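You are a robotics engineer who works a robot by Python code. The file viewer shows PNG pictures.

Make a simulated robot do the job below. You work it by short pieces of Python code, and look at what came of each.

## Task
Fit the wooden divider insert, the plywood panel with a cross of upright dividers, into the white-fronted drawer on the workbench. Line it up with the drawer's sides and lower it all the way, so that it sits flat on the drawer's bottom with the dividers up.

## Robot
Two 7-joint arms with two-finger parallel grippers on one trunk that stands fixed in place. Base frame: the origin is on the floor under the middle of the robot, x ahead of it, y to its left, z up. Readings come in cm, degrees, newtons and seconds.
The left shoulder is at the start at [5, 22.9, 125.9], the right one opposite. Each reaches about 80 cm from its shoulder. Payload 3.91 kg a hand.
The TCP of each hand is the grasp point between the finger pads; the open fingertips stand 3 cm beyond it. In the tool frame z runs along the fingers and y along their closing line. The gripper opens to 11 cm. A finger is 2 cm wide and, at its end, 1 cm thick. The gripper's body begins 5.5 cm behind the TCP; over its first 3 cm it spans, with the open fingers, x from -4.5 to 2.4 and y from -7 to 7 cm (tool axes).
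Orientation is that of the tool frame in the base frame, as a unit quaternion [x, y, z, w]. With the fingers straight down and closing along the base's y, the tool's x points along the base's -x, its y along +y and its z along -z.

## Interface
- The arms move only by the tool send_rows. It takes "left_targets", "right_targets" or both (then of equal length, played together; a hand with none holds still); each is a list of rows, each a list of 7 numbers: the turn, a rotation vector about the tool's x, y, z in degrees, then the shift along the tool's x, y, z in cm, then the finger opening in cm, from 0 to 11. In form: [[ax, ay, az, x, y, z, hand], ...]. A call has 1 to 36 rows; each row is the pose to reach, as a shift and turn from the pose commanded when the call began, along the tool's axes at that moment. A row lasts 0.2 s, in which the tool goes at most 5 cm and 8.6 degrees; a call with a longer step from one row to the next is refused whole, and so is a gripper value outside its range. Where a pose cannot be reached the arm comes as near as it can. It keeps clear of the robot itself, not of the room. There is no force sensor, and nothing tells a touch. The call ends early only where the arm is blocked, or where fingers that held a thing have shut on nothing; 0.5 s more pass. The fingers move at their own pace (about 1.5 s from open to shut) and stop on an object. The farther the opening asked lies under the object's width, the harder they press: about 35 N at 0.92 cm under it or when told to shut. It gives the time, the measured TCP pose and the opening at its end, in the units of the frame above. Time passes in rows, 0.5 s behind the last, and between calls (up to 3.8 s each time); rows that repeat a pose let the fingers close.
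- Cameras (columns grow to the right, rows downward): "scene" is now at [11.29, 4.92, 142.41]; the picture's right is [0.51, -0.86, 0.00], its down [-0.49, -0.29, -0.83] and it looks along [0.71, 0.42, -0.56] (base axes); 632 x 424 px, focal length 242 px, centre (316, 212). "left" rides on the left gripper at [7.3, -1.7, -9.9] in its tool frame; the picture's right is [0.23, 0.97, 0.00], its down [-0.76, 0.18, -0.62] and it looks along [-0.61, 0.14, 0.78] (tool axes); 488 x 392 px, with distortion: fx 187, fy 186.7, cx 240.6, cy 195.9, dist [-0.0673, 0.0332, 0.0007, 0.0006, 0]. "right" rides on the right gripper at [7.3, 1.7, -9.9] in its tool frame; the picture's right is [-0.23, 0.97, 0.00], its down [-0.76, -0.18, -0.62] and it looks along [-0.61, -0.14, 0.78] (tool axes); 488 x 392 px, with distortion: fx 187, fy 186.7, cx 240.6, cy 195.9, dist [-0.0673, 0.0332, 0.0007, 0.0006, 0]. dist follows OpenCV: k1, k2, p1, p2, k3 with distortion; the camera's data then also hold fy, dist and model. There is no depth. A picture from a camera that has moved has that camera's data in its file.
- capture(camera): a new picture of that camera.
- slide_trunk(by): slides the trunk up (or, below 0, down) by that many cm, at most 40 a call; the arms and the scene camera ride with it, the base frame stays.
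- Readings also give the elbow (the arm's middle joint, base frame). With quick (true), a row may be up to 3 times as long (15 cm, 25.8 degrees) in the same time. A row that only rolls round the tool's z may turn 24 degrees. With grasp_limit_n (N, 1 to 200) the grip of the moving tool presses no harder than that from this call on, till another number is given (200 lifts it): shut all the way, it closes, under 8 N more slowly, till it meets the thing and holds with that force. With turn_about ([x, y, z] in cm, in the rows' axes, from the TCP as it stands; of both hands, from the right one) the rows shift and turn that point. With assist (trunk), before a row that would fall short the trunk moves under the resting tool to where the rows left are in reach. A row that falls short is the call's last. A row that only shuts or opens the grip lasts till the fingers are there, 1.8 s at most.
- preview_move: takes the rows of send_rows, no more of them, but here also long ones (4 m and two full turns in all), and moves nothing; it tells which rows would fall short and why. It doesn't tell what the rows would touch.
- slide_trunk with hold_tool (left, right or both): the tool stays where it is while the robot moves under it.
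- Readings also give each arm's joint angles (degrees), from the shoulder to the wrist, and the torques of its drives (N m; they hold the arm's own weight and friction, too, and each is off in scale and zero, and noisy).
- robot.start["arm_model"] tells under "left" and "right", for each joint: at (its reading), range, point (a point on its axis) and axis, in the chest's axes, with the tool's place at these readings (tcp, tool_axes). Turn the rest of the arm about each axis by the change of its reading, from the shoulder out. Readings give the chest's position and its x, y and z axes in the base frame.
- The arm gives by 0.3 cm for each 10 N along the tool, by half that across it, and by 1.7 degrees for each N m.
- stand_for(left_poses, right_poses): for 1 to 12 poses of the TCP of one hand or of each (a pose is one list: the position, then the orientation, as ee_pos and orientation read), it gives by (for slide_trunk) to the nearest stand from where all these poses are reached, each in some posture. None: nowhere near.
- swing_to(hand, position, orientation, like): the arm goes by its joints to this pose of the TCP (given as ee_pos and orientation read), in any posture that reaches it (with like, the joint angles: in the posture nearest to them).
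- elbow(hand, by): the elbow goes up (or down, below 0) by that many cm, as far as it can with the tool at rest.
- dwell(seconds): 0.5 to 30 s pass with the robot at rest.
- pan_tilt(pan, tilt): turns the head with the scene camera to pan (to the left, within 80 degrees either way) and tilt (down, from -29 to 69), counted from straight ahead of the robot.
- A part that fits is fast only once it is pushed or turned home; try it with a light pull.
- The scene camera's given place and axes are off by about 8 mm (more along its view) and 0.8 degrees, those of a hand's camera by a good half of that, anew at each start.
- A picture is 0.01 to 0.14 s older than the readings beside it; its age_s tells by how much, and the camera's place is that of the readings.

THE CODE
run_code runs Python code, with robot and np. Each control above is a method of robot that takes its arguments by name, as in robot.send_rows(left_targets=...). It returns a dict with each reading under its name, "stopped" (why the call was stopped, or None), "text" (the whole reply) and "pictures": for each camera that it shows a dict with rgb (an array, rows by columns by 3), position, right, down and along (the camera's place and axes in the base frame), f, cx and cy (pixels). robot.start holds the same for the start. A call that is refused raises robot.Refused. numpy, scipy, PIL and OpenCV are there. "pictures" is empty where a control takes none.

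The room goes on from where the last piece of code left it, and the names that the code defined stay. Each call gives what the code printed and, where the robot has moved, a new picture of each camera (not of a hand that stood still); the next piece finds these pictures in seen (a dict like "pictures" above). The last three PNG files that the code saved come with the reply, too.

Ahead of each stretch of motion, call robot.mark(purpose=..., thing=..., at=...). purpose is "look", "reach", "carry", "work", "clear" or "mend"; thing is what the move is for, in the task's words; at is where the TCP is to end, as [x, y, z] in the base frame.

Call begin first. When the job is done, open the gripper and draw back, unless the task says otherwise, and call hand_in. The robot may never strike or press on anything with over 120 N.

Request:
begin()

```text
The code runs in /workdir/runs/start0.
t: 0.0
left_ee_pos: [26.93, 31.79, 132.89]
left_orientation: [0.001, 1.0, 0.0, -0.001]
left_opening: 10.99
left_joint angles: [11.6, 123.6, 25.3, 117.3, -42.0, 102.8, -142.6]
left_joint torques: [3.59, 6.79, 4.16, -4.32, 0.1, 0.03, -0.09]
left_elbow: [3.13, 48.28, 143.5]
right_ee_pos: [34.73, 6.31, 129.48]
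right_orientation: [0.001, 1.0, 0.0, 0.0]
right_opening: 11.02
right_joint angles: [114.4, 2.3, -74.7, 85.8, 114.2, -106.6, 90.4]
right_joint torques: [9.57, 2.53, 4.67, -2.4, -0.13, -0.04, 0.0]
right_elbow: [33.05, -22.35, 139.04]
trunk travel left (down, up): [-47.9, 2.4]
chest position: [-0.06, 0.04, 125.93]
chest axes: [[1.0, 0.0, 0.0], [0.0, 1.0, 0.0], [0.0, 0.0, 1.0]]
head pan, tilt: [30.5, 34.3]
at 0 s; pictures: scene, right, left
```

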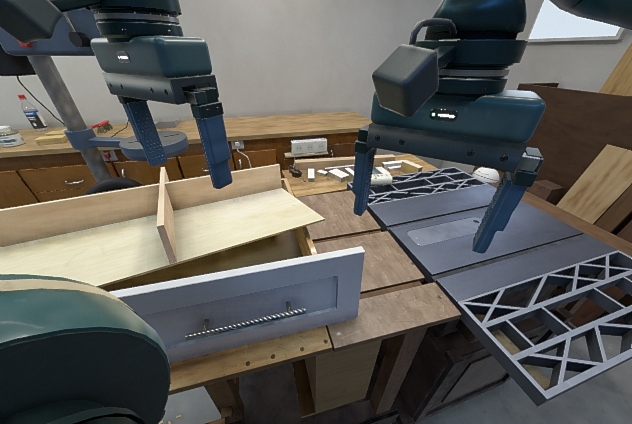

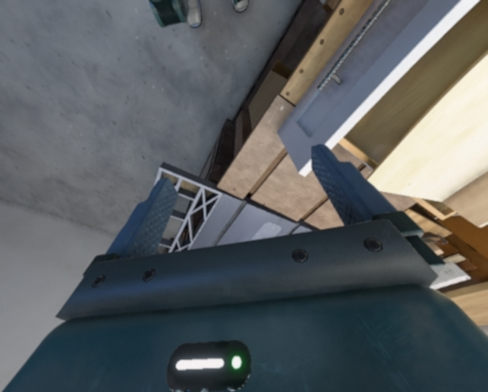

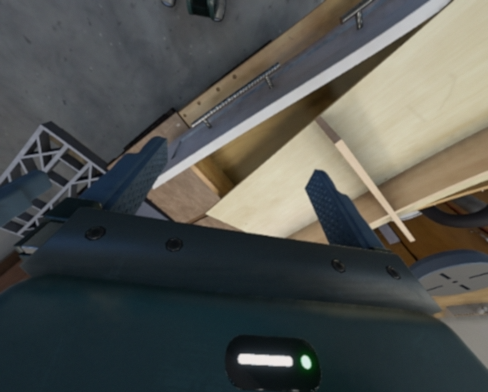

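```python
from PIL import Image
import cv2, json
S=robot.start
print(S.keys())
for k,p in S['pictures'].items():
    print(k,{a:(b if a!='rgb' else b.shape) for a,b in p.items()})
print(S['arm_model'])
def save(p,name,s=2,crop=None):
    im=p['rgb'] if isinstance(p,dict) else p
    if crop: 
        x0,y0,x1,y1=crop; im=im[y0:y1,x0:x1]
    Image.fromarray(cv2.resize(np.ascontiguousarray(im),None,fx=s,fy=s,interpolation=cv2.INTER_CUBIC)).save(name)
save(S['pictures']['scene'],'a.png',2.5)
save(S['pictures']['left'],'b.png',2.5)
```

```text
dict_keys(['stopped', 'text', 't', 'left_ee_pos', 'left_orientation', 'left_opening', 'left_joint angles', 'left_joint torques', 'left_elbow', 'right_ee_pos', 'right_orientation', 'right_opening', 'right_joint angles', 'right_joint torques', 'right_elbow', 'trunk travel left (down, up)', 'chest position', 'chest axes', 'head pan, tilt', 'pictures', 'arm_model'])
scene {'position': array([ 11.29,   4.92, 142.41]), 'right': array([ 0.5068, -0.8621,  0.    ]), 'down': array([-0.486 , -0.2857, -0.8259]), 'along': array([ 0.712 ,  0.4186, -0.5638]), 'f': 241.7, 'cx': 316.0, 'cy': 212.0, 'age_s': 0.031, 'rgb': (424, 632, 3)}
right {'position': array([ 27.37,   8.04, 139.39]), 'right': array([ 2.273e-01,  9.738e-01, -6.000e-04]), 'down': array([ 0.7611, -0.1773,  0.6238]), 'along': array([ 0.6074, -0.1423, -0.7815]), 'f': 187.0, 'cx': 240.6, 'cy': 195.9, 'fy': 186.7, 'dist': array([-0.0673,  0.0332,  0.0007,  0.0006,  0.    ]), 'model': 'radial', 'age_s': 0.04, 'rgb': (392, 488, 3)}
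left {'position': array([ 19.61,  30.03, 142.75]), 'right': array([-0.2275,  0.9737, -0.    ]), 'down': array([0.7609, 0.1778, 0.6241]), 'along': array([ 0.6077,  0.142 , -0.7814]), 'f': 187.0, 'cx': 240.6, 'cy': 195.9, 'fy': 186.7, 'dist': array([-0.0673,  0.0332,  0.0007,  0.0006,  0.    ]), 'model': 'radial', 'age_s': 0.044, 'rgb': (392, 488, 3)}
{'left': {'at': [11.61, 123.56, 25.27, 117.35, -41.99, 102.84, -142.58], 'range': [[-66.0, 170.0], [-23.0, 147.0], [-147.0, 147.0], [2.0, 144.0], [-164.0, 164.0], [-115.0, 115.0], [-172.0, 172.0]], 'point': [[5.0, 16.46, 0.0], [5.0, 22.9, 0.0], [3.97, 30.65, 5.04], [3.18, 48.26, 17.85], [11.16, 43.84, 21.43], [26.96, 31.75, 25.97], [26.96, 31.75, 20.47]], 'axis': [[0.0, -1.0, 0.0], [0.9795, 0.0, 0.2012], [0.1112, -0.8333, -0.5415], [0.5698, 0.4999, -0.6523], [-0.7743, 0.5924, -0.2224], [0.6077, 0.7942, 0.0], [-0.0001, 0.0002, 1.0]], 'slides': [False, False, False, False, False, False, False], 'tcp': [26.96, 31.75, 6.97], 'tool_axes': [[-1.0, 0.0, -0.0001], [0.0, 1.0, -0.0002], [0.0001, -0.0002, -1.0]]}, 'right': {'at': [114.39, 2.29, -74.71, 85.83, 114.19, -106.59, 90.45], 'range': [[-66.0, 170.0], [-23.0, 147.0], [-147.0, 147.0], [2.0, 144.0], [-164.0, 164.0], [-115.0, 115.0], [-172.0, 172.0]], 'point': [[5.0, -16.46, 0.0], [5.0, -22.9, 0.0], [13.46, -23.27, 3.84], [33.06, -22.21, 13.3], [34.82, -13.23, 16.83], [34.67, 6.32, 22.65], [34.67, 6.32, 17.15]], 'axis': [[0.0, -1.0, 0.0], [0.4129, 0.0, -0.9108], [0.9101, -0.04, 0.4125], [-0.4079, -0.2635, 0.8742], [-0.0072, 0.9584, 0.2854], [1.0, 0.0075, 0.0002], [0.0002, 0.0, -1.0]], 'slides': [False, False, False, False, False, False, False], 'tcp': [34.68, 6.32, 3.65], 'tool_axes': [[-1.0, 0.0003, -0.0002], [0.0003, 1.0, 0.0], [0.0002, 0.0, -1.0]]}}
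at 0 s; pictures: a.png, b.png
```

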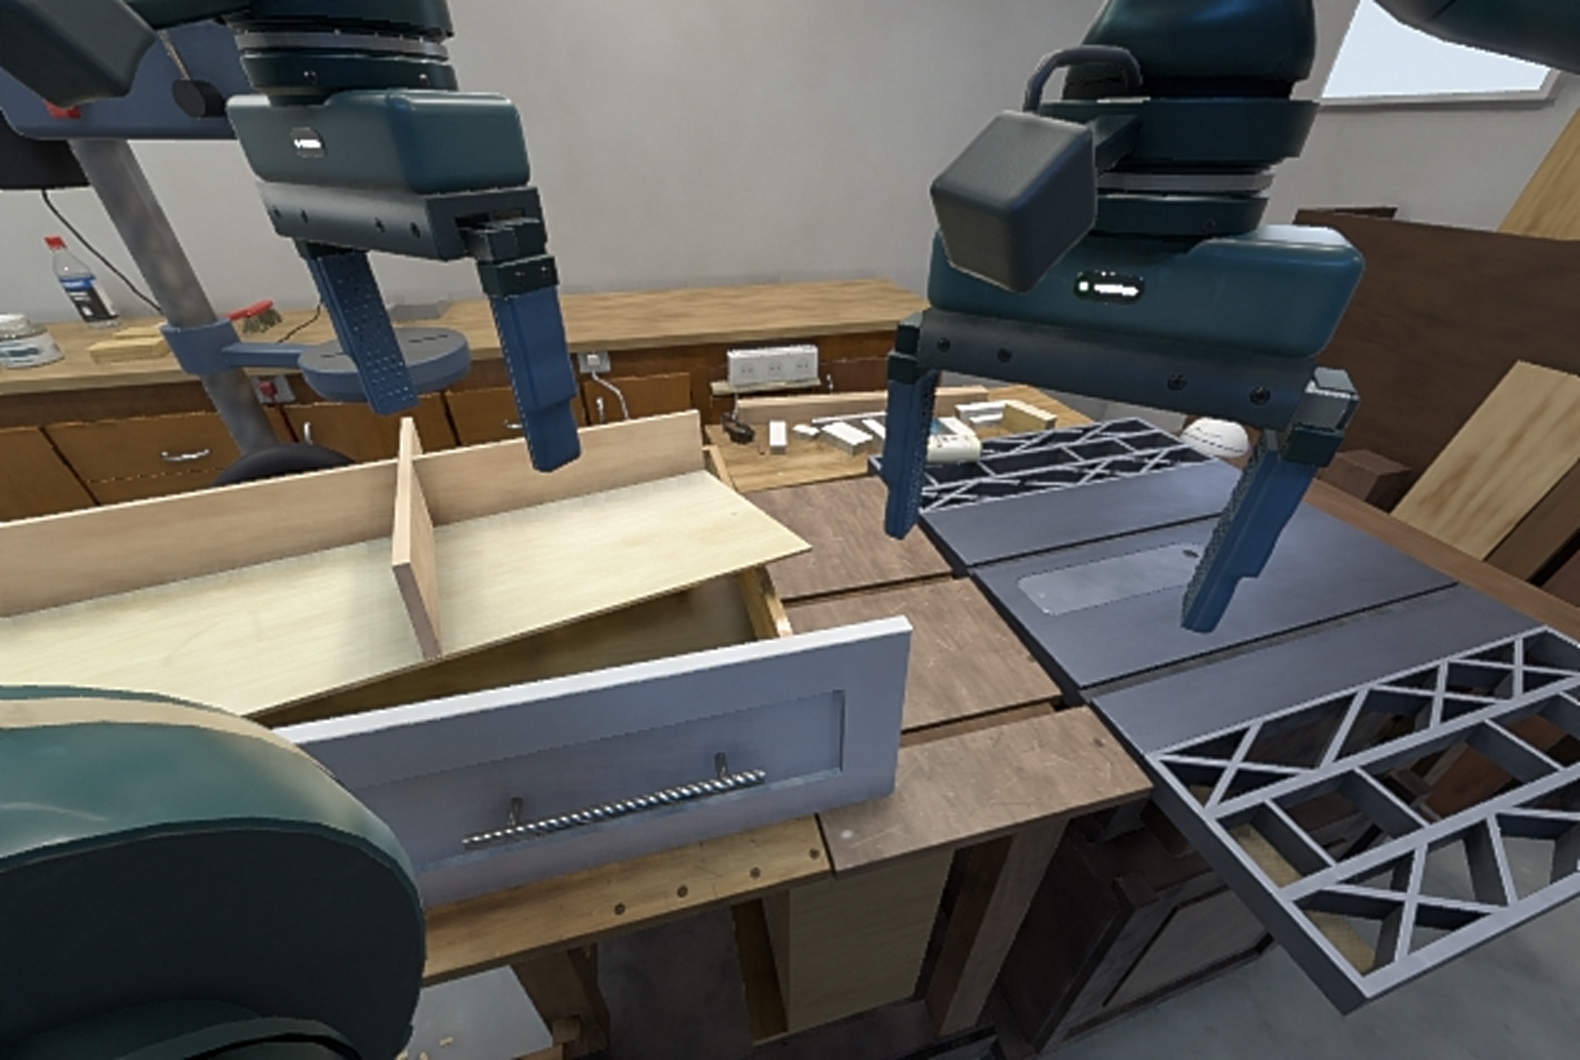

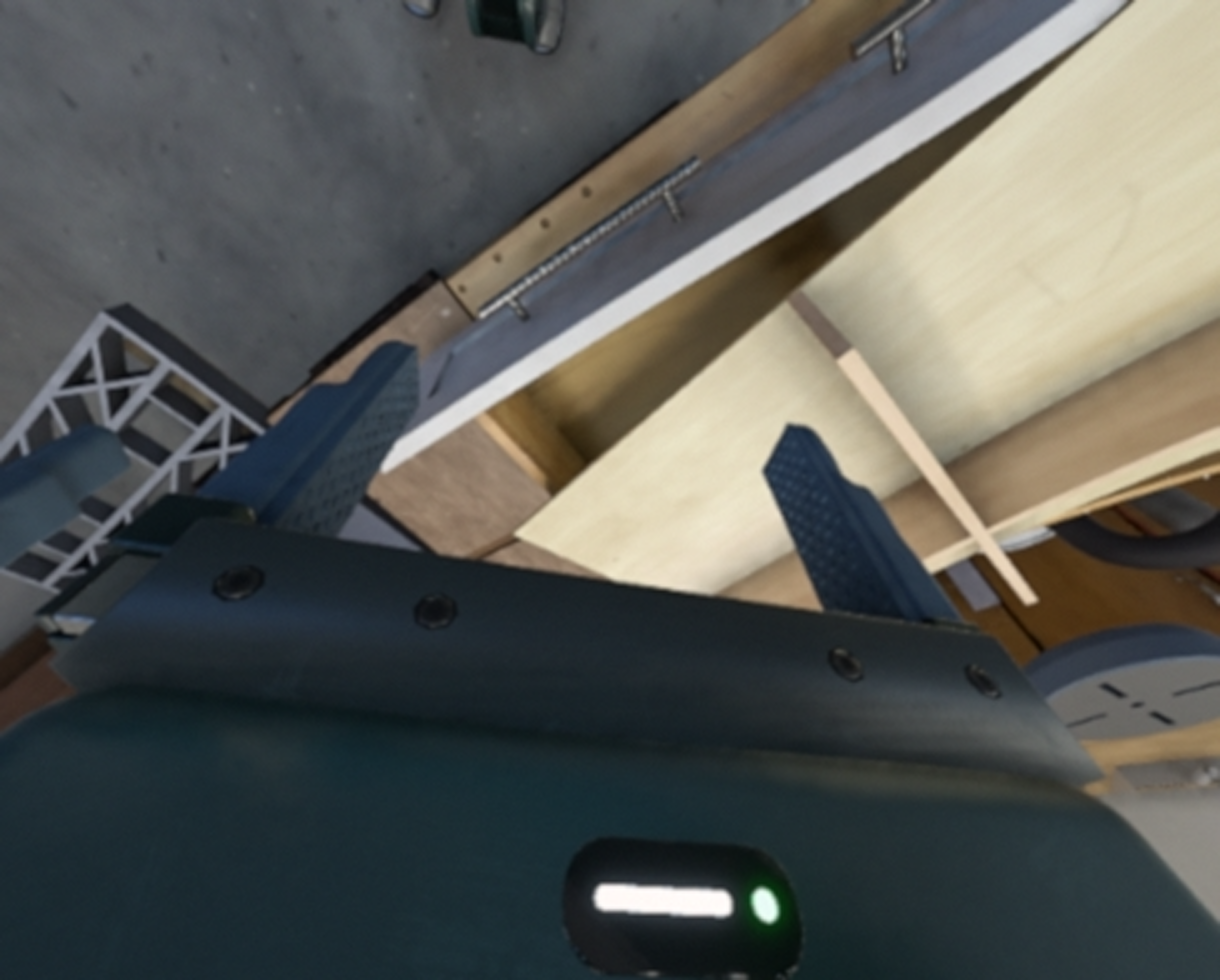

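```python
P0=S['pictures']
robot.mark(purpose='look',thing='divider insert and drawer',at=list(S['left_ee_pos']))
r=robot.pan_tilt(pan=62,tilt=36)
print(r['text'])
c=robot.capture(camera='scene'); P1=c['pictures']['scene']
print({a:b for a,b in P1.items() if a!='rgb'})
save(P1,'a.png',2.5)
save(P0['right'],'b.png',2.5)
```

```text
t: 1.4
left_ee_pos: [26.93, 31.79, 132.89]
left_orientation: [0.001, 1.0, 0.0, -0.001]
left_opening: 10.99
left_joint angles: [11.6, 123.6, 25.3, 117.3, -42.0, 102.8, -142.6]
left_joint torques: [3.4, 6.52, 4.23, -4.15, 0.12, -0.01, -0.07]
left_elbow: [3.13, 48.28, 143.5]
right_ee_pos: [34.72, 6.31, 129.48]
right_orientation: [0.001, 1.0, 0.0, 0.0]
right_opening: 11.02
right_joint angles: [114.4, 2.3, -74.7, 85.8, 114.2, -106.6, 90.4]
right_joint torques: [9.48, 2.44, 4.77, -2.46, -0.14, -0.06, 0.0]
right_elbow: [33.05, -22.35, 139.04]
trunk travel left (down, up): [-47.9, 2.4]
chest position: [-0.06, 0.04, 125.93]
chest axes: [[1.0, 0.0, 0.0], [0.0, 1.0, 0.0], [0.0, 0.0, 1.0]]
head pan, tilt: [61.9, 36.0]
{'position': array([  7.45,   8.47, 142.13]), 'right': array([ 0.8821, -0.471 ,  0.    ]), 'down': array([-0.2766, -0.5181, -0.8094]), 'along': array([ 0.3812,  0.714 , -0.5873]), 'f': 241.7, 'cx': 316.0, 'cy': 212.0, 'age_s': 0.041}
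at 1 s; pictures: scene, a.png, b.png
```

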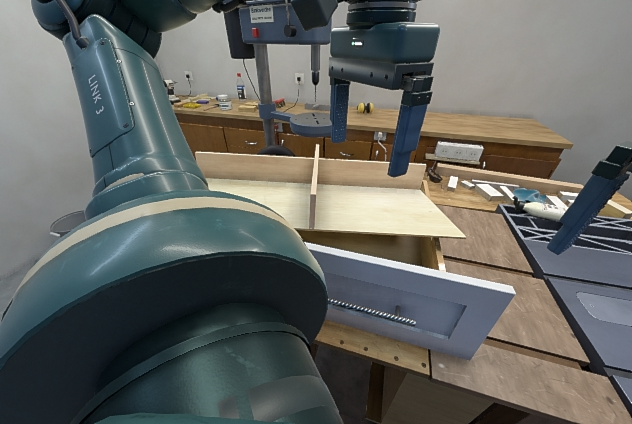

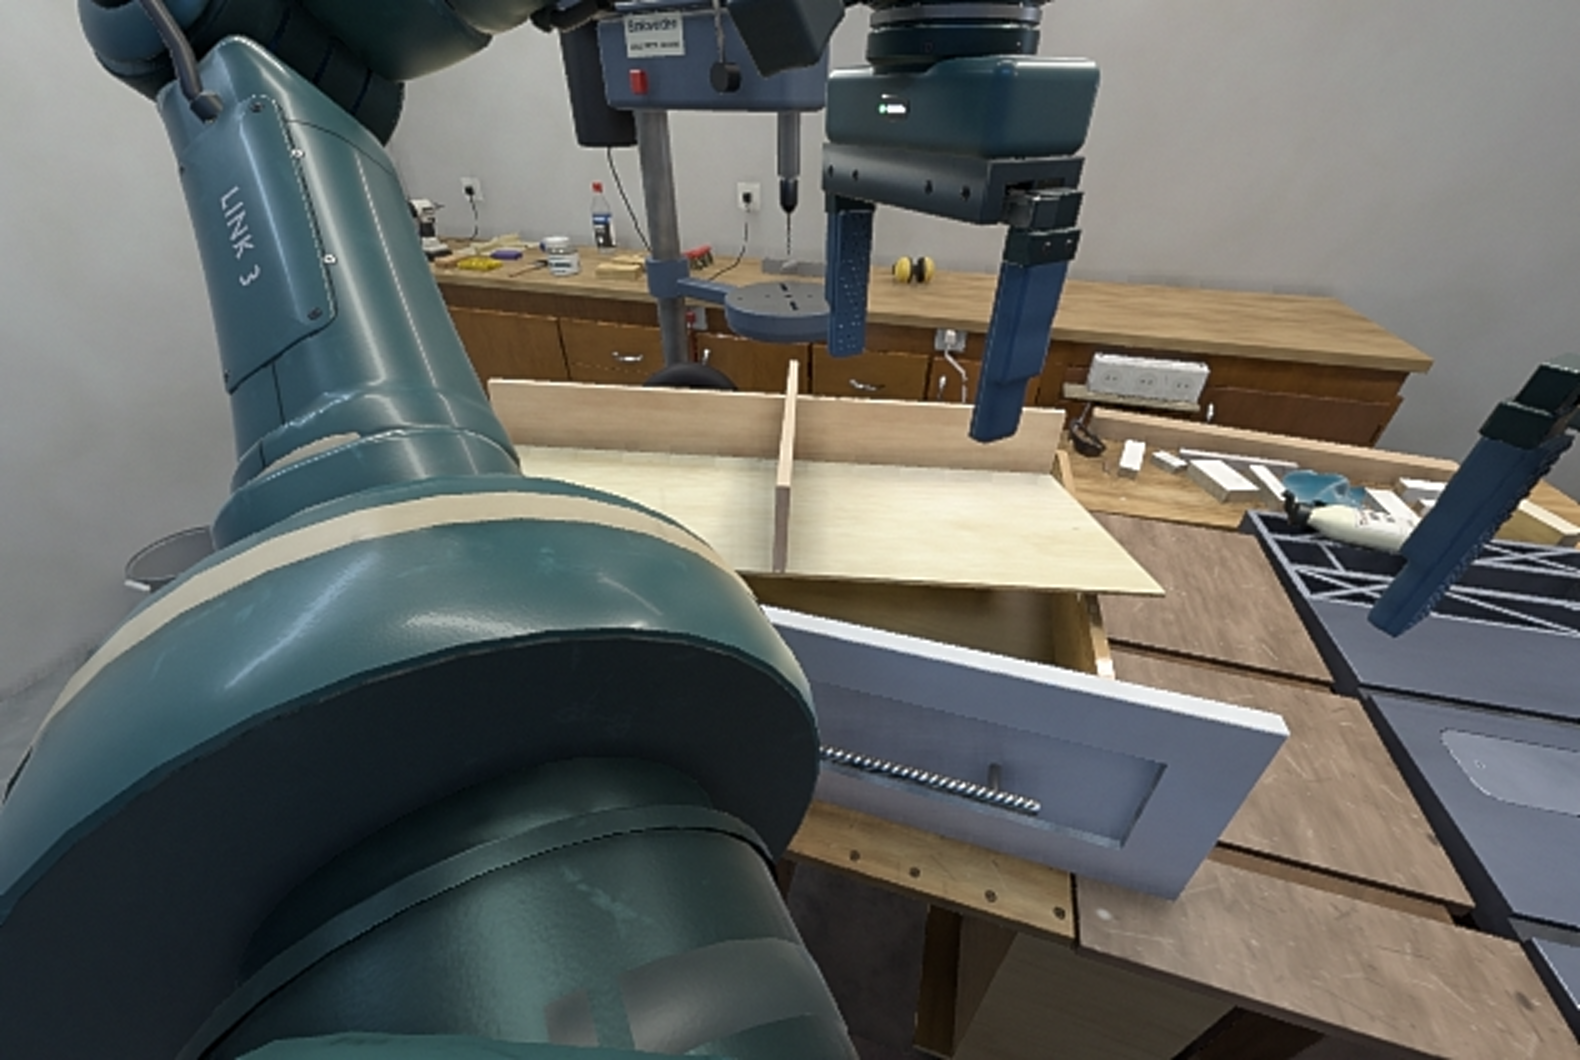

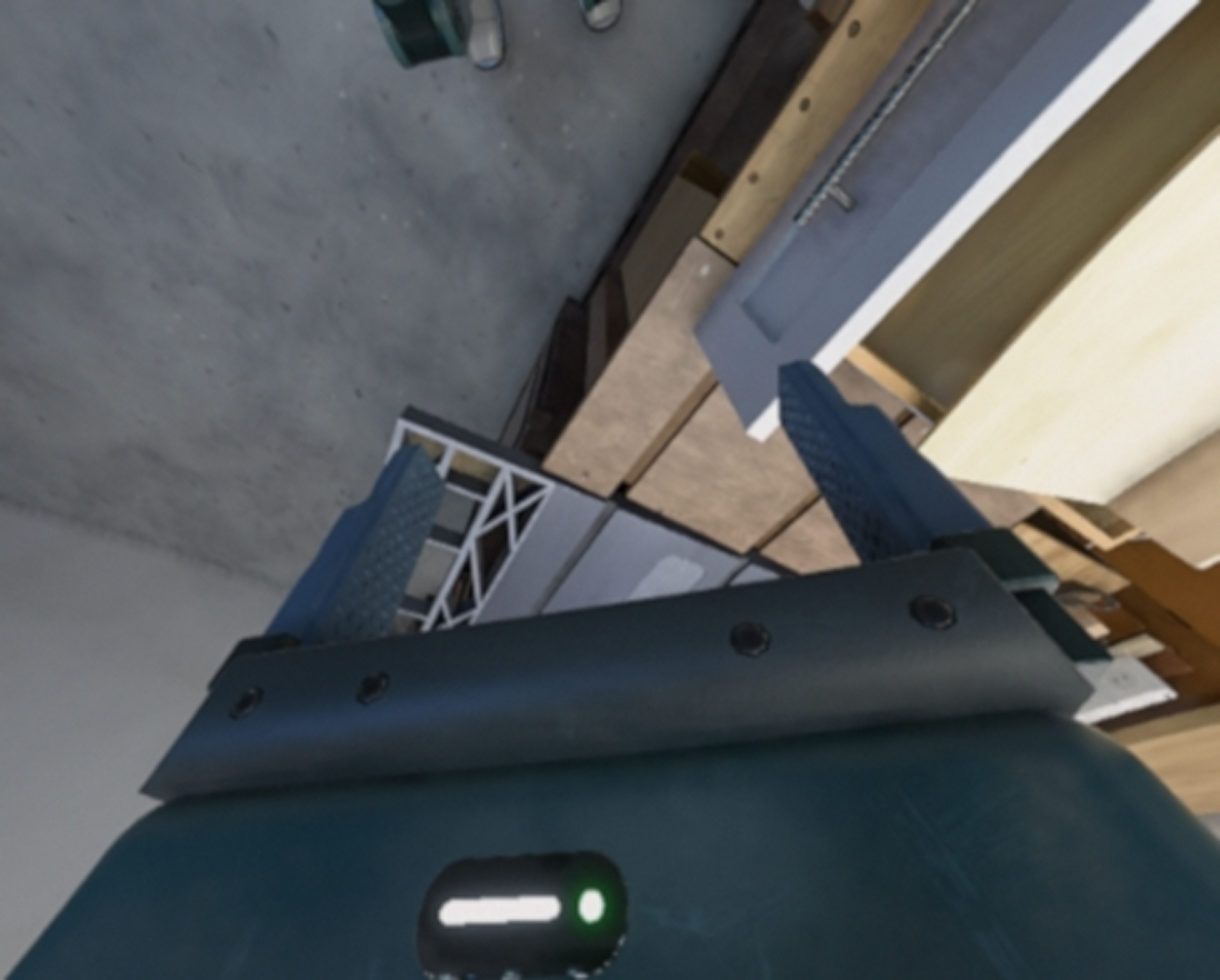

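```python
from scipy.spatial.transform import Rotation as Rot
from scipy.optimize import least_squares
np.set_printoptions(precision=2,suppress=True,linewidth=150)
def Kd(p):
    K=np.array([[p['f'],0,p['cx']],[0,p.get('fy',p['f']),p['cy']],[0,0,1.]])
    return K,np.array(p.get('dist',np.zeros(5)),float)
def Rc(p):
    R=np.stack([p['right'],p['down'],p['along']],1).astype(float)
    u,_,v=np.linalg.svd(R); return u@v
def ray(p,uv):
    K,d=Kd(p)
    n=cv2.undistortPointsIter(np.array([[uv]],float),K,d,None,None,(cv2.TERM_CRITERIA_COUNT|cv2.TERM_CRITERIA_EPS,50,1e-9))[0,0]
    v=Rc(p)@np.array([n[0],n[1],1.]); return np.array(p['position'],float),v/np.linalg.norm(v)
def proj(p,X):
    X=np.atleast_2d(np.array(X,float)); K,d=Kd(p)
    Xc=(X-p['position'])@Rc(p)
    return cv2.projectPoints(Xc,np.zeros(3),np.zeros(3),K,d)[0][:,0]
def tri(obs):
    A=np.zeros((3,3));b=np.zeros(3)
    for p,uv in obs:
        o,v=ray(p,uv);M=np.eye(3)-np.outer(v,v);A+=M;b+=M@o
    X=np.linalg.solve(A,b)
    return X,[np.round(proj(p,X)[0]-uv,1) for p,uv in obs]
def onz(p,uv,z):
    o,v=ray(p,uv);return o+v*(z-o[2])/v[2]
s=lambda x,y:np.array([(x+.5)/2.5-.5,(y+.5)/2.5-.5])
A,L,R_=P0['scene'],P0['left'],P0['right']
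pts={'panel FR':[(A,s(812,547)),(P1,s(1165,594)),(L,s(516,535)),(R_,s(921,447))],
'front top R near':[(A,s(911,628)),(P1,s(1287,733)),(R_,s(748,432))],
'front top R far':[(A,s(904,616)),(P1,s(1280,715)),(R_,s(762,441)),(L,s(384,472))],
'front bot R':[(A,s(893,793)),(P1,s(1176,899)),(R_,s(695,330))],
'short div top front':[(A,s(400,565)),(P1,s(783,485)),(L,s(846,355))],
'short div bot front':[(A,s(432,657)),(P1,s(779,572)),(L,s(795,295))],
'short div top back':[(A,s(407,418)),(P1,s(794,361)),(L,s(1031,602))],
'cross top':[(A,s(405,458)),(P1,s(790,396)),(L,s(980,537))],
'long top R':[(A,s(697,410)),(P1,s(1063,410)),(R_,s(1200,568))],
'long bot R':[(A,s(704,470)),(P1,s(1051,474)),(R_,s(1108,501))],
'hole1':[(A,s(814,854)),(P1,s(1060,912)),(L,s(462,289)),(R_,s(719,234))],
'hole2':[(A,s(755,873)),(P1,s(990,895)),(L,s(498,258)),(R_,s(753,177))],
'hole3':[(A,s(682,891)),(P1,s(914,872)),(L,s(545,223)),(R_,s(804,104))],
'hole4':[(A,s(619,909)),(P1,s(854,855)),(L,s(587,191)),(R_,s(854,28))],
}
X={}
for k,o in pts.items():
    X[k],e=tri(o);print(k,X[k],e)
```

```text
panel FR [ 54.73  28.59 106.92] [array([-2.1, -0.8]), array([-2.9, -2.6]), array([-1.1, -2.2]), array([-4.7,  3.1])]
front top R near [ 49.64  15.14 106.3 ] [array([ 1.3, -0.4]), array([-1.9, -0.8]), array([-0.2, -0.5])]
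front top R far [ 49.62  15.89 107.47] [array([ 1.4, -0.8]), array([-0.5, -1. ]), array([-0.7, -1.9]), array([0.6, 0.3])]
front bot R [48.58 14.1  84.46] [array([ 1.2, -1. ]), array([-2.4, -1.2]), array([-0.8, -0.4])]
short div top front [ 27.04  47.01 115.58] [array([ 0.7, -0. ]), array([-1.1, -0.3]), array([-0.9,  0.4])]
short div bot front [ 25.97  45.91 107.51] [array([0.9, 0.5]), array([-1.1, -0.9]), array([-0.7,  0.3])]
short div top back [ 53.1   93.49 106.67] [array([0.2, 0.3]), array([-0.7, -0.5]), array([-1.1,  0.3])]
cross top [ 42.    73.68 110.41] [array([0.5, 0.5]), array([-0.4, -0.6]), array([-0.4,  0. ])]
long top R [ 72.55  55.91 109.17] [array([ 0.2, -0.5]), array([-0.2, -1. ]), array([-2.6, -1.5])]
long bot R [ 69.09  52.64 102.33] [array([ 0.5, -0.6]), array([-0.6, -1.1]), array([-2.2, -1.3])]
hole1 [38.12 17.68 86.01] [array([ 1.9, -0.8]), array([-0.5, -0.7]), array([0.7, 0.5]), array([-0.4, -1.9])]
hole2 [33.84 21.43 85.99] [array([ 1.9, -0.4]), array([-0.3, -0.4]), array([0.6, 0.6]), array([ 0.1, -2. ])]
hole3 [29.19 26.06 86.12] [array([ 2. , -0.2]), array([-0.3, -0.6]), array([0.6, 0.8]), array([ 0.2, -2.5])]
hole4 [25.26 29.82 86.11] [array([ 2. , -0.1]), array([-0.4, -0.5]), array([0.4, 1. ]), array([ 0.5, -2.9])]
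at 1 s; pictures: none, as the robot has not moved
```

```python
from PIL import ImageDraw
def zoom(p,name,crop,sc=8,lines=None,ptsuv=None,grid=10,gamma=1.0):
    x0,y0,x1,y1=crop
    im=np.ascontiguousarray(p['rgb'][y0:y1,x0:x1])
    if gamma!=1: im=(255*(im/255.)**gamma).astype(np.uint8)
    I=Image.fromarray(cv2.resize(im,None,fx=sc,fy=sc,interpolation=cv2.INTER_CUBIC));d=ImageDraw.Draw(I)
    f=lambda u,v:((u-x0+.5)*sc-.5,(v-y0+.5)*sc-.5)
    if grid:
        for u in range((x0+grid-1)//grid*grid,x1,grid):
            a=f(u,0)[0];d.line([(a,0),(a,8)],fill=(255,0,0));d.text((a+2,8),str(u),fill=(255,0,0))
        for v in range((y0+grid-1)//grid*grid,y1,grid):
            a=f(0,v)[1];d.line([(0,a),(8,a)],fill=(255,0,0));d.text((10,a-5),str(v),fill=(255,0,0))
    for (a,b,col) in (lines or []):
        Q=np.linspace(a,b,40);ok=(Q-p['position'])@p['along']>3
        Xc=(Q-p['position'])@Rc(p); ok&=np.hypot(Xc[:,0],Xc[:,1])<2.2*Xc[:,2]
        if ok.sum()>1: d.line([f(*q) for q in proj(p,Q[ok])],fill=col)
    for q in (ptsuv if ptsuv is not None else []):
        a,b=f(*q);d.ellipse([a-1.5,b-1.5,a+1.5,b+1.5],fill=(255,0,255))
    I.save(name)
zoom(A,'a.png',(240,150,380,280),9)
zoom(P1,'b.png',(390,150,530,300),8)
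zoom(R_,'c.png',(320,110,488,250),8)
```

```text
at 1 s; pictures: a.png, b.png, c.png
```

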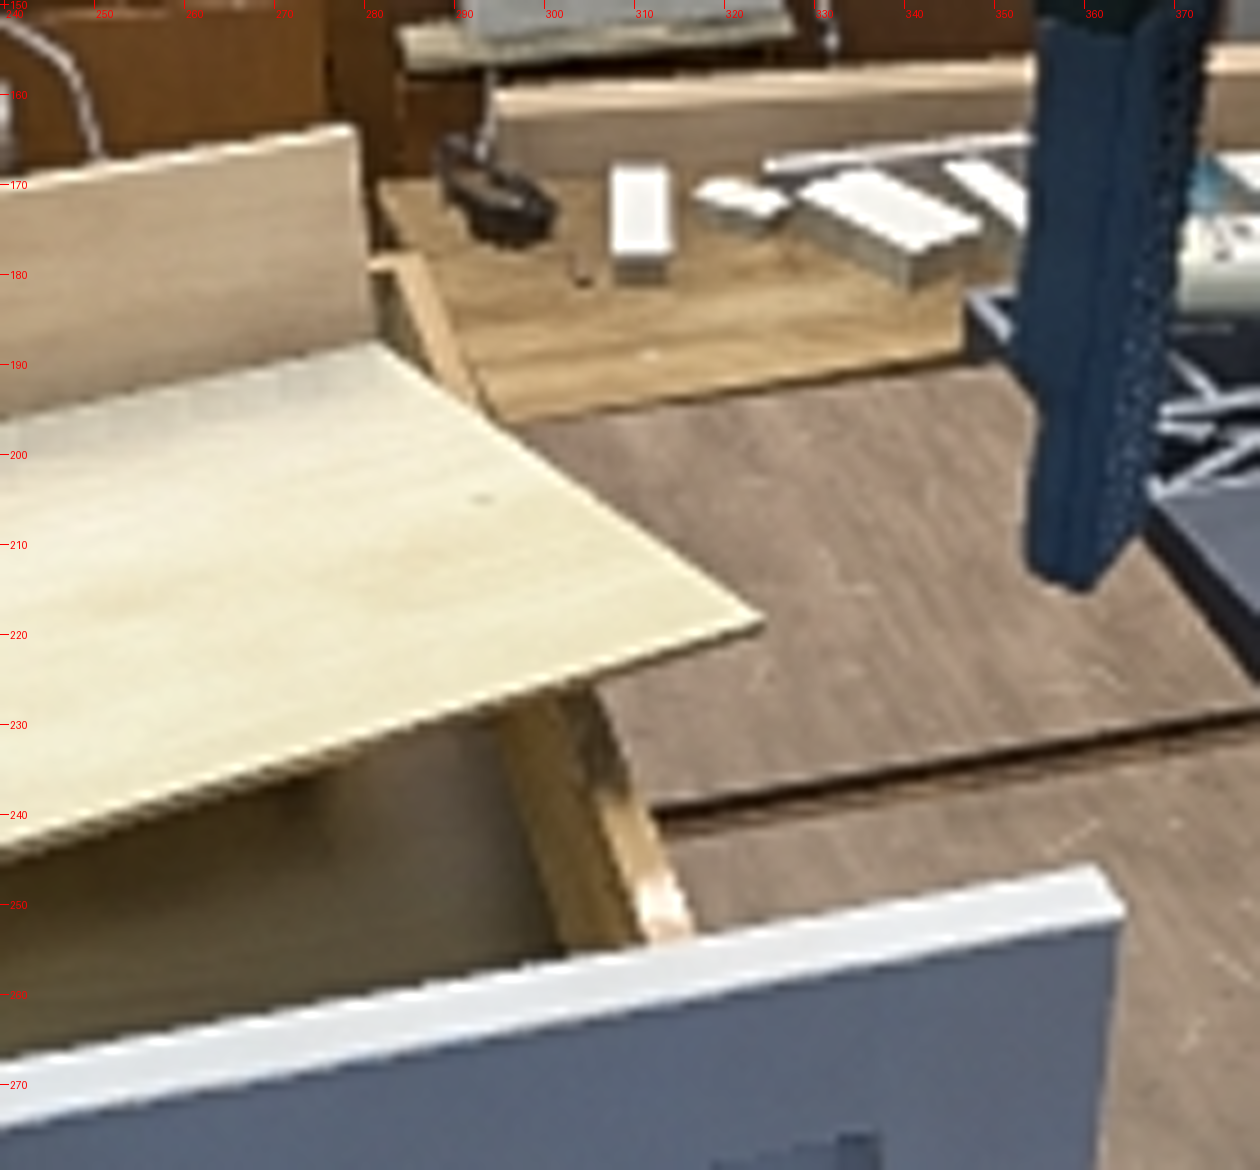

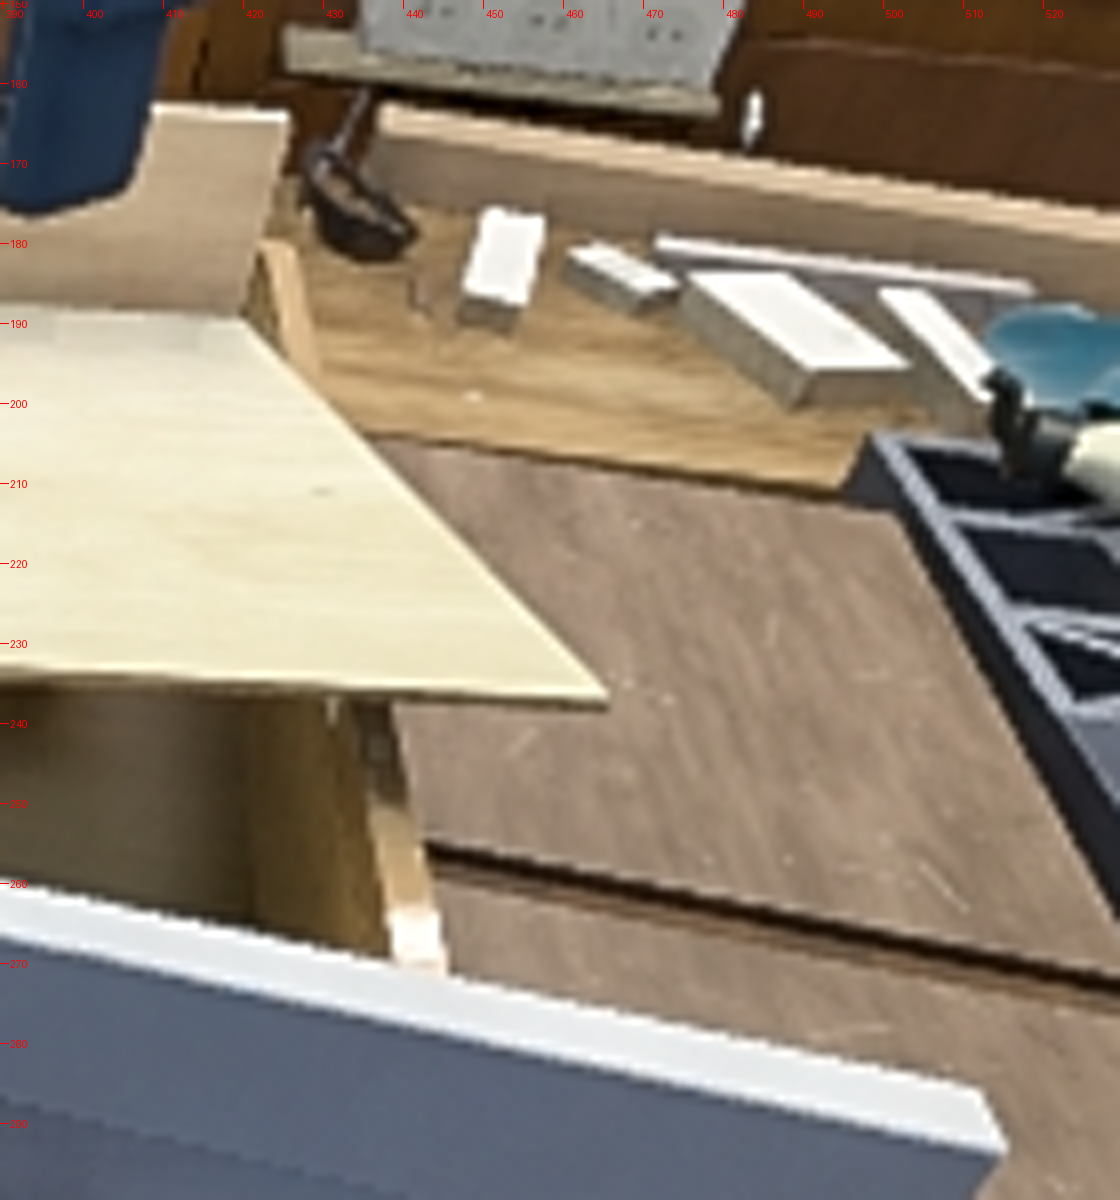

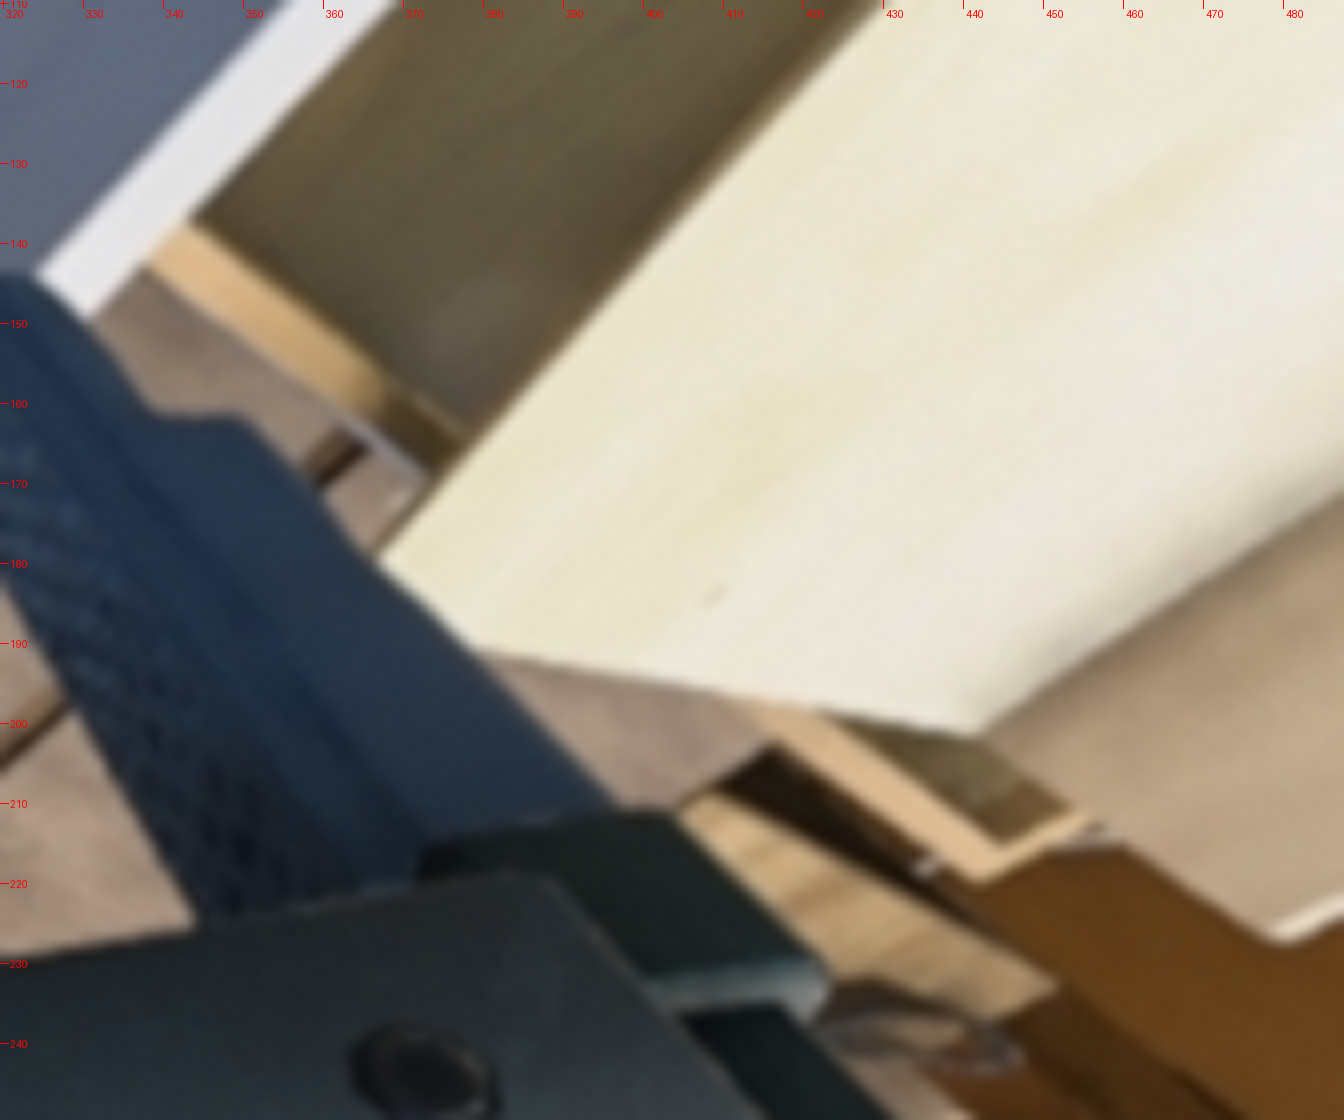

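```python
par=dict(dx=19.5,dy=45,dyaw=-43.4,Wf=85,tf=1.9,zf=107,zf0=86,Wi=72,ts=1.6,zs=100,v0=1.6,Di=55,zb=88,
 W=71,D=53,t=.6,h=8,td=1.2,a0=0,b0=4)
def addpose(par,n,pos,rv):
    for k,v in zip(['x','y','z','yaw','pit','rol'],list(pos)+list(rv)): par[n+k]=float(v)
addpose(par,'I0',[39,69,103.3],[-29.5,-9,0])
for c in ['scene','left','right']:
    for k in ['px','py','pz','rx','ry','rz']: par[c+k]=0.
def cam(par,p,c):
    R=Rc(p);q=dict(p)
    q['position']=p['position']+R@np.array([par[c+'px'],par[c+'py'],par[c+'pz']])
    R2=R@Rot.from_rotvec([par[c+'rx'],par[c+'ry'],par[c+'rz']],degrees=True).as_matrix()
    q['right'],q['down'],q['along']=R2.T
    return q
def Dfr(par): return np.array([par['dx'],par['dy'],0]),Rot.from_euler('z',par['dyaw'],degrees=True).as_matrix()
def Ifr(par,n): return np.array([par[n+k] for k in 'xyz']),Rot.from_euler('ZXY',[par[n+k] for k in ['yaw','pit','rol']],degrees=True).as_matrix()
def verts(par,n):
    g=par;V={}
    o,R=Dfr(g)
    def d(k,*x): V[k]=o+R@np.array(x)
    for sn,sg in (('R',1),('L',-1)):
        d('fo'+sn,sg*g['Wf']/2,-g['tf'],g['zf']);d('fi'+sn,sg*g['Wf']/2,0,g['zf']);d('fb'+sn,sg*g['Wf']/2,-g['tf'],g['zf0'])
        d('siF'+sn,sg*g['Wi']/2,g['v0'],g['zs']);d('siB'+sn,sg*g['Wi']/2,g['Di'],g['zs'])
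        d('soF'+sn,sg*(g['Wi']/2+g['ts']),0,g['zs']);d('soB'+sn,sg*(g['Wi']/2+g['ts']),g['Di']+g['ts'],g['zs'])
        d('sbF'+sn,sg*g['Wi']/2,g['v0'],g['zb']);d('sbB'+sn,sg*g['Wi']/2,g['Di'],g['zb'])
    o,R=Ifr(g,n)
    for sn,sg in (('R',1),('L',-1)):
        for fn,fg in (('F',-1),('B',1)):
            d('p'+fn+sn,sg*g['W']/2,fg*g['D']/2,0);d('q'+fn+sn,sg*g['W']/2,fg*g['D']/2,-g['t'])
            for hn,hh in (('t',g['h']),('b',0)):
                d('S'+hn+fn+sn,g['a0']+sg*g['td']/2,fg*(g['D']/2-g.get('eS',0)),hh)
                d('G'+hn+fn+sn,sg*(g['W']/2-g.get('eG',0)),g['b0']+fg*g['td']/2,hh)
                d('X'+hn+fn+sn,g['a0']+sg*g['td']/2,g['b0']+fg*g['td']/2,hh)
    for k in g:
        if k.startswith('pt_') and k.endswith('_x'): V[k[3:-2]]=np.array([g[k],g[k[:-1]+'y'],g[k[:-1]+'z']])
    return V
EDG=[('foR','foL'),('fiR','fiL'),('foR','fiR'),('foL','fiL'),('foR','fbR'),('fbR','fbL'),('siFR','siBR'),('soFR','soBR'),('siFL','siBL'),('soFL','soBL'),('siBR','siBL'),('soBR','soBL'),('siFR','siFL'),('sbFR','sbBR'),('sbFL','sbBL'),('sbBL','sbBR')]
EDI=[('pFR','pFL'),('qFR','qFL'),('pFR','pBR'),('pFL','pBL'),('pBR','pBL'),('StFR','StBR'),('StFL','StBL'),('StFL','StFR'),('StBL','StBR'),('StFR','SbFR'),('StFL','SbFL'),('SbFR','XbFR'),('GtFR','GtFL'),('GtBR','GtBL'),('GbFR','GbFL'),('GtFR','GbFR'),('GtFL','GbFL')]
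VIEW={'A':(A,'scene','I0'),'B':(P1,'scene','I0'),'L':(L,'left','I0'),'R':(R_,'right','I0')}
def show(vn,name,crop=None,sc=3,gamma=1.0,model=True,obs=False):
    p,c,n=VIEW[vn];q=cam(par,p,c);V=verts(par,n)
    if crop is None: crop=(0,0,p['rgb'].shape[1],p['rgb'].shape[0])
    zoom(q,name,crop,sc,[(V[a],V[b],(255,0,0)) for a,b in EDG]+[(V[a],V[b],(0,200,0)) for a,b in EDI] if model else None,
         ptsuv=[o[2] for o in OBS if o[0]==vn] if obs else None,grid=20 if sc<5 else 10,gamma=gamma)
OBS=[]
def z2(crop,sc): return lambda x,y:np.array([(x+.5)/sc-.5+crop[0],(y+.5)/sc-.5+crop[1]])
za,zb_,zc=z2((240,150),9),z2((390,150),8),z2((320,110),8)
def ob(v,f,uv,sig=.6): OBS.append((v,f,np.array(uv,float),sig))
ob('A','pFR',za(765,617));ob('A','GbFR',za(377,341));ob('A','GtFR',za(355,130));ob('A','foR',za(1127,915));ob('A','fiR',za(1093,866));ob('A','soBR',za(418,254))
ob('A',('siFR','siBR'),za(648,940));ob('A',('soFR','soBR'),za(695,930));ob('A',('siFR','siBR'),za(442,380));ob('A',('soFR','soBR'),za(485,405));ob('A',('sbFR','sbBR'),za(565,950),1);ob('A',('sbFR','sbBR'),za(497,730),1)
ob('A',('foR','foL'),za(0,1130));ob('A',('fiR','fiL'),za(0,1060));ob('A',('pFR','pFL'),za(0,845));ob('A',('GbFR','GbFL'),za(0,420))
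ob('B','pFR',zb_(608,694));ob('B','GbFR',zb_(243,318));ob('B','GtFR',zb_(288,120));ob('B','foR',zb_(1008,1152));ob('B','fiR',zb_(980,1090));ob('B','soBR',zb_(292,241))
ob('B',('siFR','siBR'),zb_(393,960));ob('B',('soFR','soBR'),zb_(447,965));ob('B',('siFR','siBR'),zb_(288,355));ob('B',('soFR','soBR'),zb_(322,385));ob('B',('sbFR','sbBR'),zb_(257,915),1);ob('B',('sbFR','sbBR'),zb_(247,710),1)
ob('B',('foR','foL'),zb_(0,935));ob('B',('fiR','fiL'),zb_(0,882));ob('B',('pFR','pFL'),zb_(0,667));ob('B',('GbFR','GbFL'),zb_(0,303))
ob('R','GbFR',zc(975,735));ob('R','GtFR',zc(1268,935));ob('R','soBR',zc(980,883));ob('R','siBR',zc(1003,845))
ob('R',('siFR','siBR'),zc(192,220));ob('R',('soFR','soBR'),zc(145,265));ob('R',('pFR','pFL'),zc(380,560));ob('R',('pFR','pFL'),zc(885,0));ob('R',('pFR','pBR'),zc(490,652))
ob('R',('foR','foL'),zc(290,0));ob('R',('fiR','fiL'),zc(395,0));ob('R','foR',s(748,432));ob('R','fiR',s(762,441));ob('R',('fiR','fiL'),s(1199,0));ob('R',('foR','foL'),s(1152,0))
ob('L','pFR',s(516,535));ob('L','fiR',s(384,472));ob('L',('foR','foL'),s(1075,0));ob('L',('fiR','fiL'),s(1000,88));ob('L',('pFR','pFL'),s(1050,72))
ob('L','StFR',s(838,361));ob('L','StFL',s(855,348));ob('L','StBR',s(1026,605));ob('L','StBL',s(1038,601));ob('L','SbFR',s(788,299),1)
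ob('A','StFR',s(409,564));ob('A','StFL',s(392,567));ob('A','SbFR',s(440,655));ob('A','StBR',s(412,418));ob('A','XbFR',s(433,526))
ob('B','StFR',s(790,486));ob('B','StFL',s(776,485));ob('B','SbFR',s(785,572));ob('B','StBR',s(798,361));ob('B','GtFL',s(489,380))
ob('A','fbR',s(893,793));ob('B','fbR',s(1176,899));ob('R','fbR',s(695,330))
for k in ['hole1','hole2','hole3','hole4']:
    for a,v in zip('xyz',X[k]): par['pt_'+k+'_'+a]=v
    for vn,(p,uv) in zip('ABLR',pts[k]): ob(vn,k,uv,.4)
PRI={}
for c,(sp,sr) in dict(scene=(.6,.6),left=(.35,.35),right=(.35,.35)).items():
    for k in ['px','py','pz']: PRI[c+k]=(0,sp*(1.4 if k=='pz' else 1))
    for k in ['rx','ry','rz']: PRI[c+k]=(0,sr)
PRI.update(Wf=(85,5),t=(.6,.1),v0=(1.6,1),Wi=(72,3))
_nc={}
def nrm(vn,uv):
    key=(vn,tuple(uv))
    if key not in _nc:
        K,d=Kd(VIEW[vn][0]);n=cv2.undistortPointsIter(np.array([[uv]],float),K,d,None,None,(3,50,1e-9))[0,0];_nc[key]=np.array([n[0],n[1],1.])
    return _nc[key]
EXTRA=[]
def resid(g,detail=False):
    out=[];C={};VV={};det=[]
    for vn,f,uv,sig in OBS:
        p,c,n=VIEW[vn]
        if vn not in C: q=cam(g,p,c);C[vn]=(q['position'],np.stack([q['right'],q['down'],q['along']],1),{})
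        if n not in VV: VV[n]=verts(g,n)
        o,R,cache=C[vn];V=VV[n];m=nrm(vn,uv)
        if isinstance(f,str):
            x=(V[f]-o)@R;e=list((x[:2]/x[2]-m[:2])*p['f'])
        else:
            if f not in cache:
                l=np.cross((V[f[0]]-o)@R,(V[f[1]]-o)@R);cache[f]=l/np.hypot(l[0],l[1])*p['f']
            e=[cache[f]@m]
        out+=[x/sig for x in e]
        if detail: det.append((vn,f,np.array(e)))
    if detail: return det
    for k,(m,sg) in PRI.items(): out.append((g[k]-m)/sg)
    for fn in EXTRA: out+=list(fn(g))
    return np.array(out)
def fit(free=None,verbose=True):
    global SD,COV,KEYS
    keys=free or list(par);x0=np.array([par[k] for k in keys],float)
    def F(x):
        g=dict(par);g.update(zip(keys,x));return np.r_[resid(g),(x-x0)/100]
    r=least_squares(F,x0,loss='soft_l1',f_scale=1.5,x_scale=1.0,max_nfev=40)
    par.update(zip(keys,map(float,r.x)))
    COV=np.linalg.inv(r.jac.T@r.jac);KEYS=keys;SD=dict(zip(keys,np.sqrt(np.diag(COV))))
    if verbose:
        print('rms',np.sqrt(np.mean(r.fun[:-len(keys)]**2)))
        print(', '.join(f'{k}={par[k]:.2f}±{SD[k]:.2f}' for k in keys if not k.startswith('pt_')))
fit()
print([(a,b,np.round(e,1)) for a,b,e in resid(par,True) if abs(e).max()>1.2])
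show('A','a.png',(0,120,420,380),3.5 and 3);show('B','b.png',(160,120,540,380),4);show('L','c.png',(120,0,488,280),4)
```

```text
rms 0.9442740489510246
dx=17.58±1.14, dy=47.57±1.04, dyaw=-44.41±0.26, Wf=89.54±2.89, tf=1.73±0.07, zf=108.24±0.51, zf0=85.44±0.75, Wi=70.52±2.88, ts=1.33±0.11, zs=102.26±0.69, v0=1.60±1.00, Di=48.76±1.12, zb=91.87±0.98, W=72.64±0.89, D=50.99±1.30, t=0.60±0.10, h=8.35±0.12, td=1.12±0.07, a0=1.74±0.15, b0=4.11±0.45, I0x=37.05±0.56, I0y=68.87±0.95, I0z=104.43±0.61, I0yaw=-29.28±0.27, I0pit=-8.19±0.31, I0rol=2.19±0.20, scenepx=-0.01±0.18, scenepy=0.11±0.28, scenepz=-0.01±0.22, scenerx=0.91±0.21, scenery=-0.06±0.24, scenerz=-0.31±0.16, leftpx=-0.00±0.28, leftpy=0.17±0.27, leftpz=0.13±0.32, leftrx=-0.36±0.26, leftry=0.13±0.25, leftrz=0.16±0.23, rightpx=-0.03±0.21, rightpy=-0.15±0.25, rightpz=-0.18±0.34, rightrx=0.16±0.21, rightry=0.47±0.26, rightrz=0.39±0.24
[('B', 'soBR', array([ 2.1, -0.1])), ('B', ('soFR', 'soBR'), array([-1.5])), ('L', ('pFR', 'pFL'), array([-1.3])), ('A', 'fbR', array([-2. ,  0.2])), ('B', 'fbR', array([-4.1, -1. ]))]
at 1 s; pictures: a.png, b.png, c.png
```

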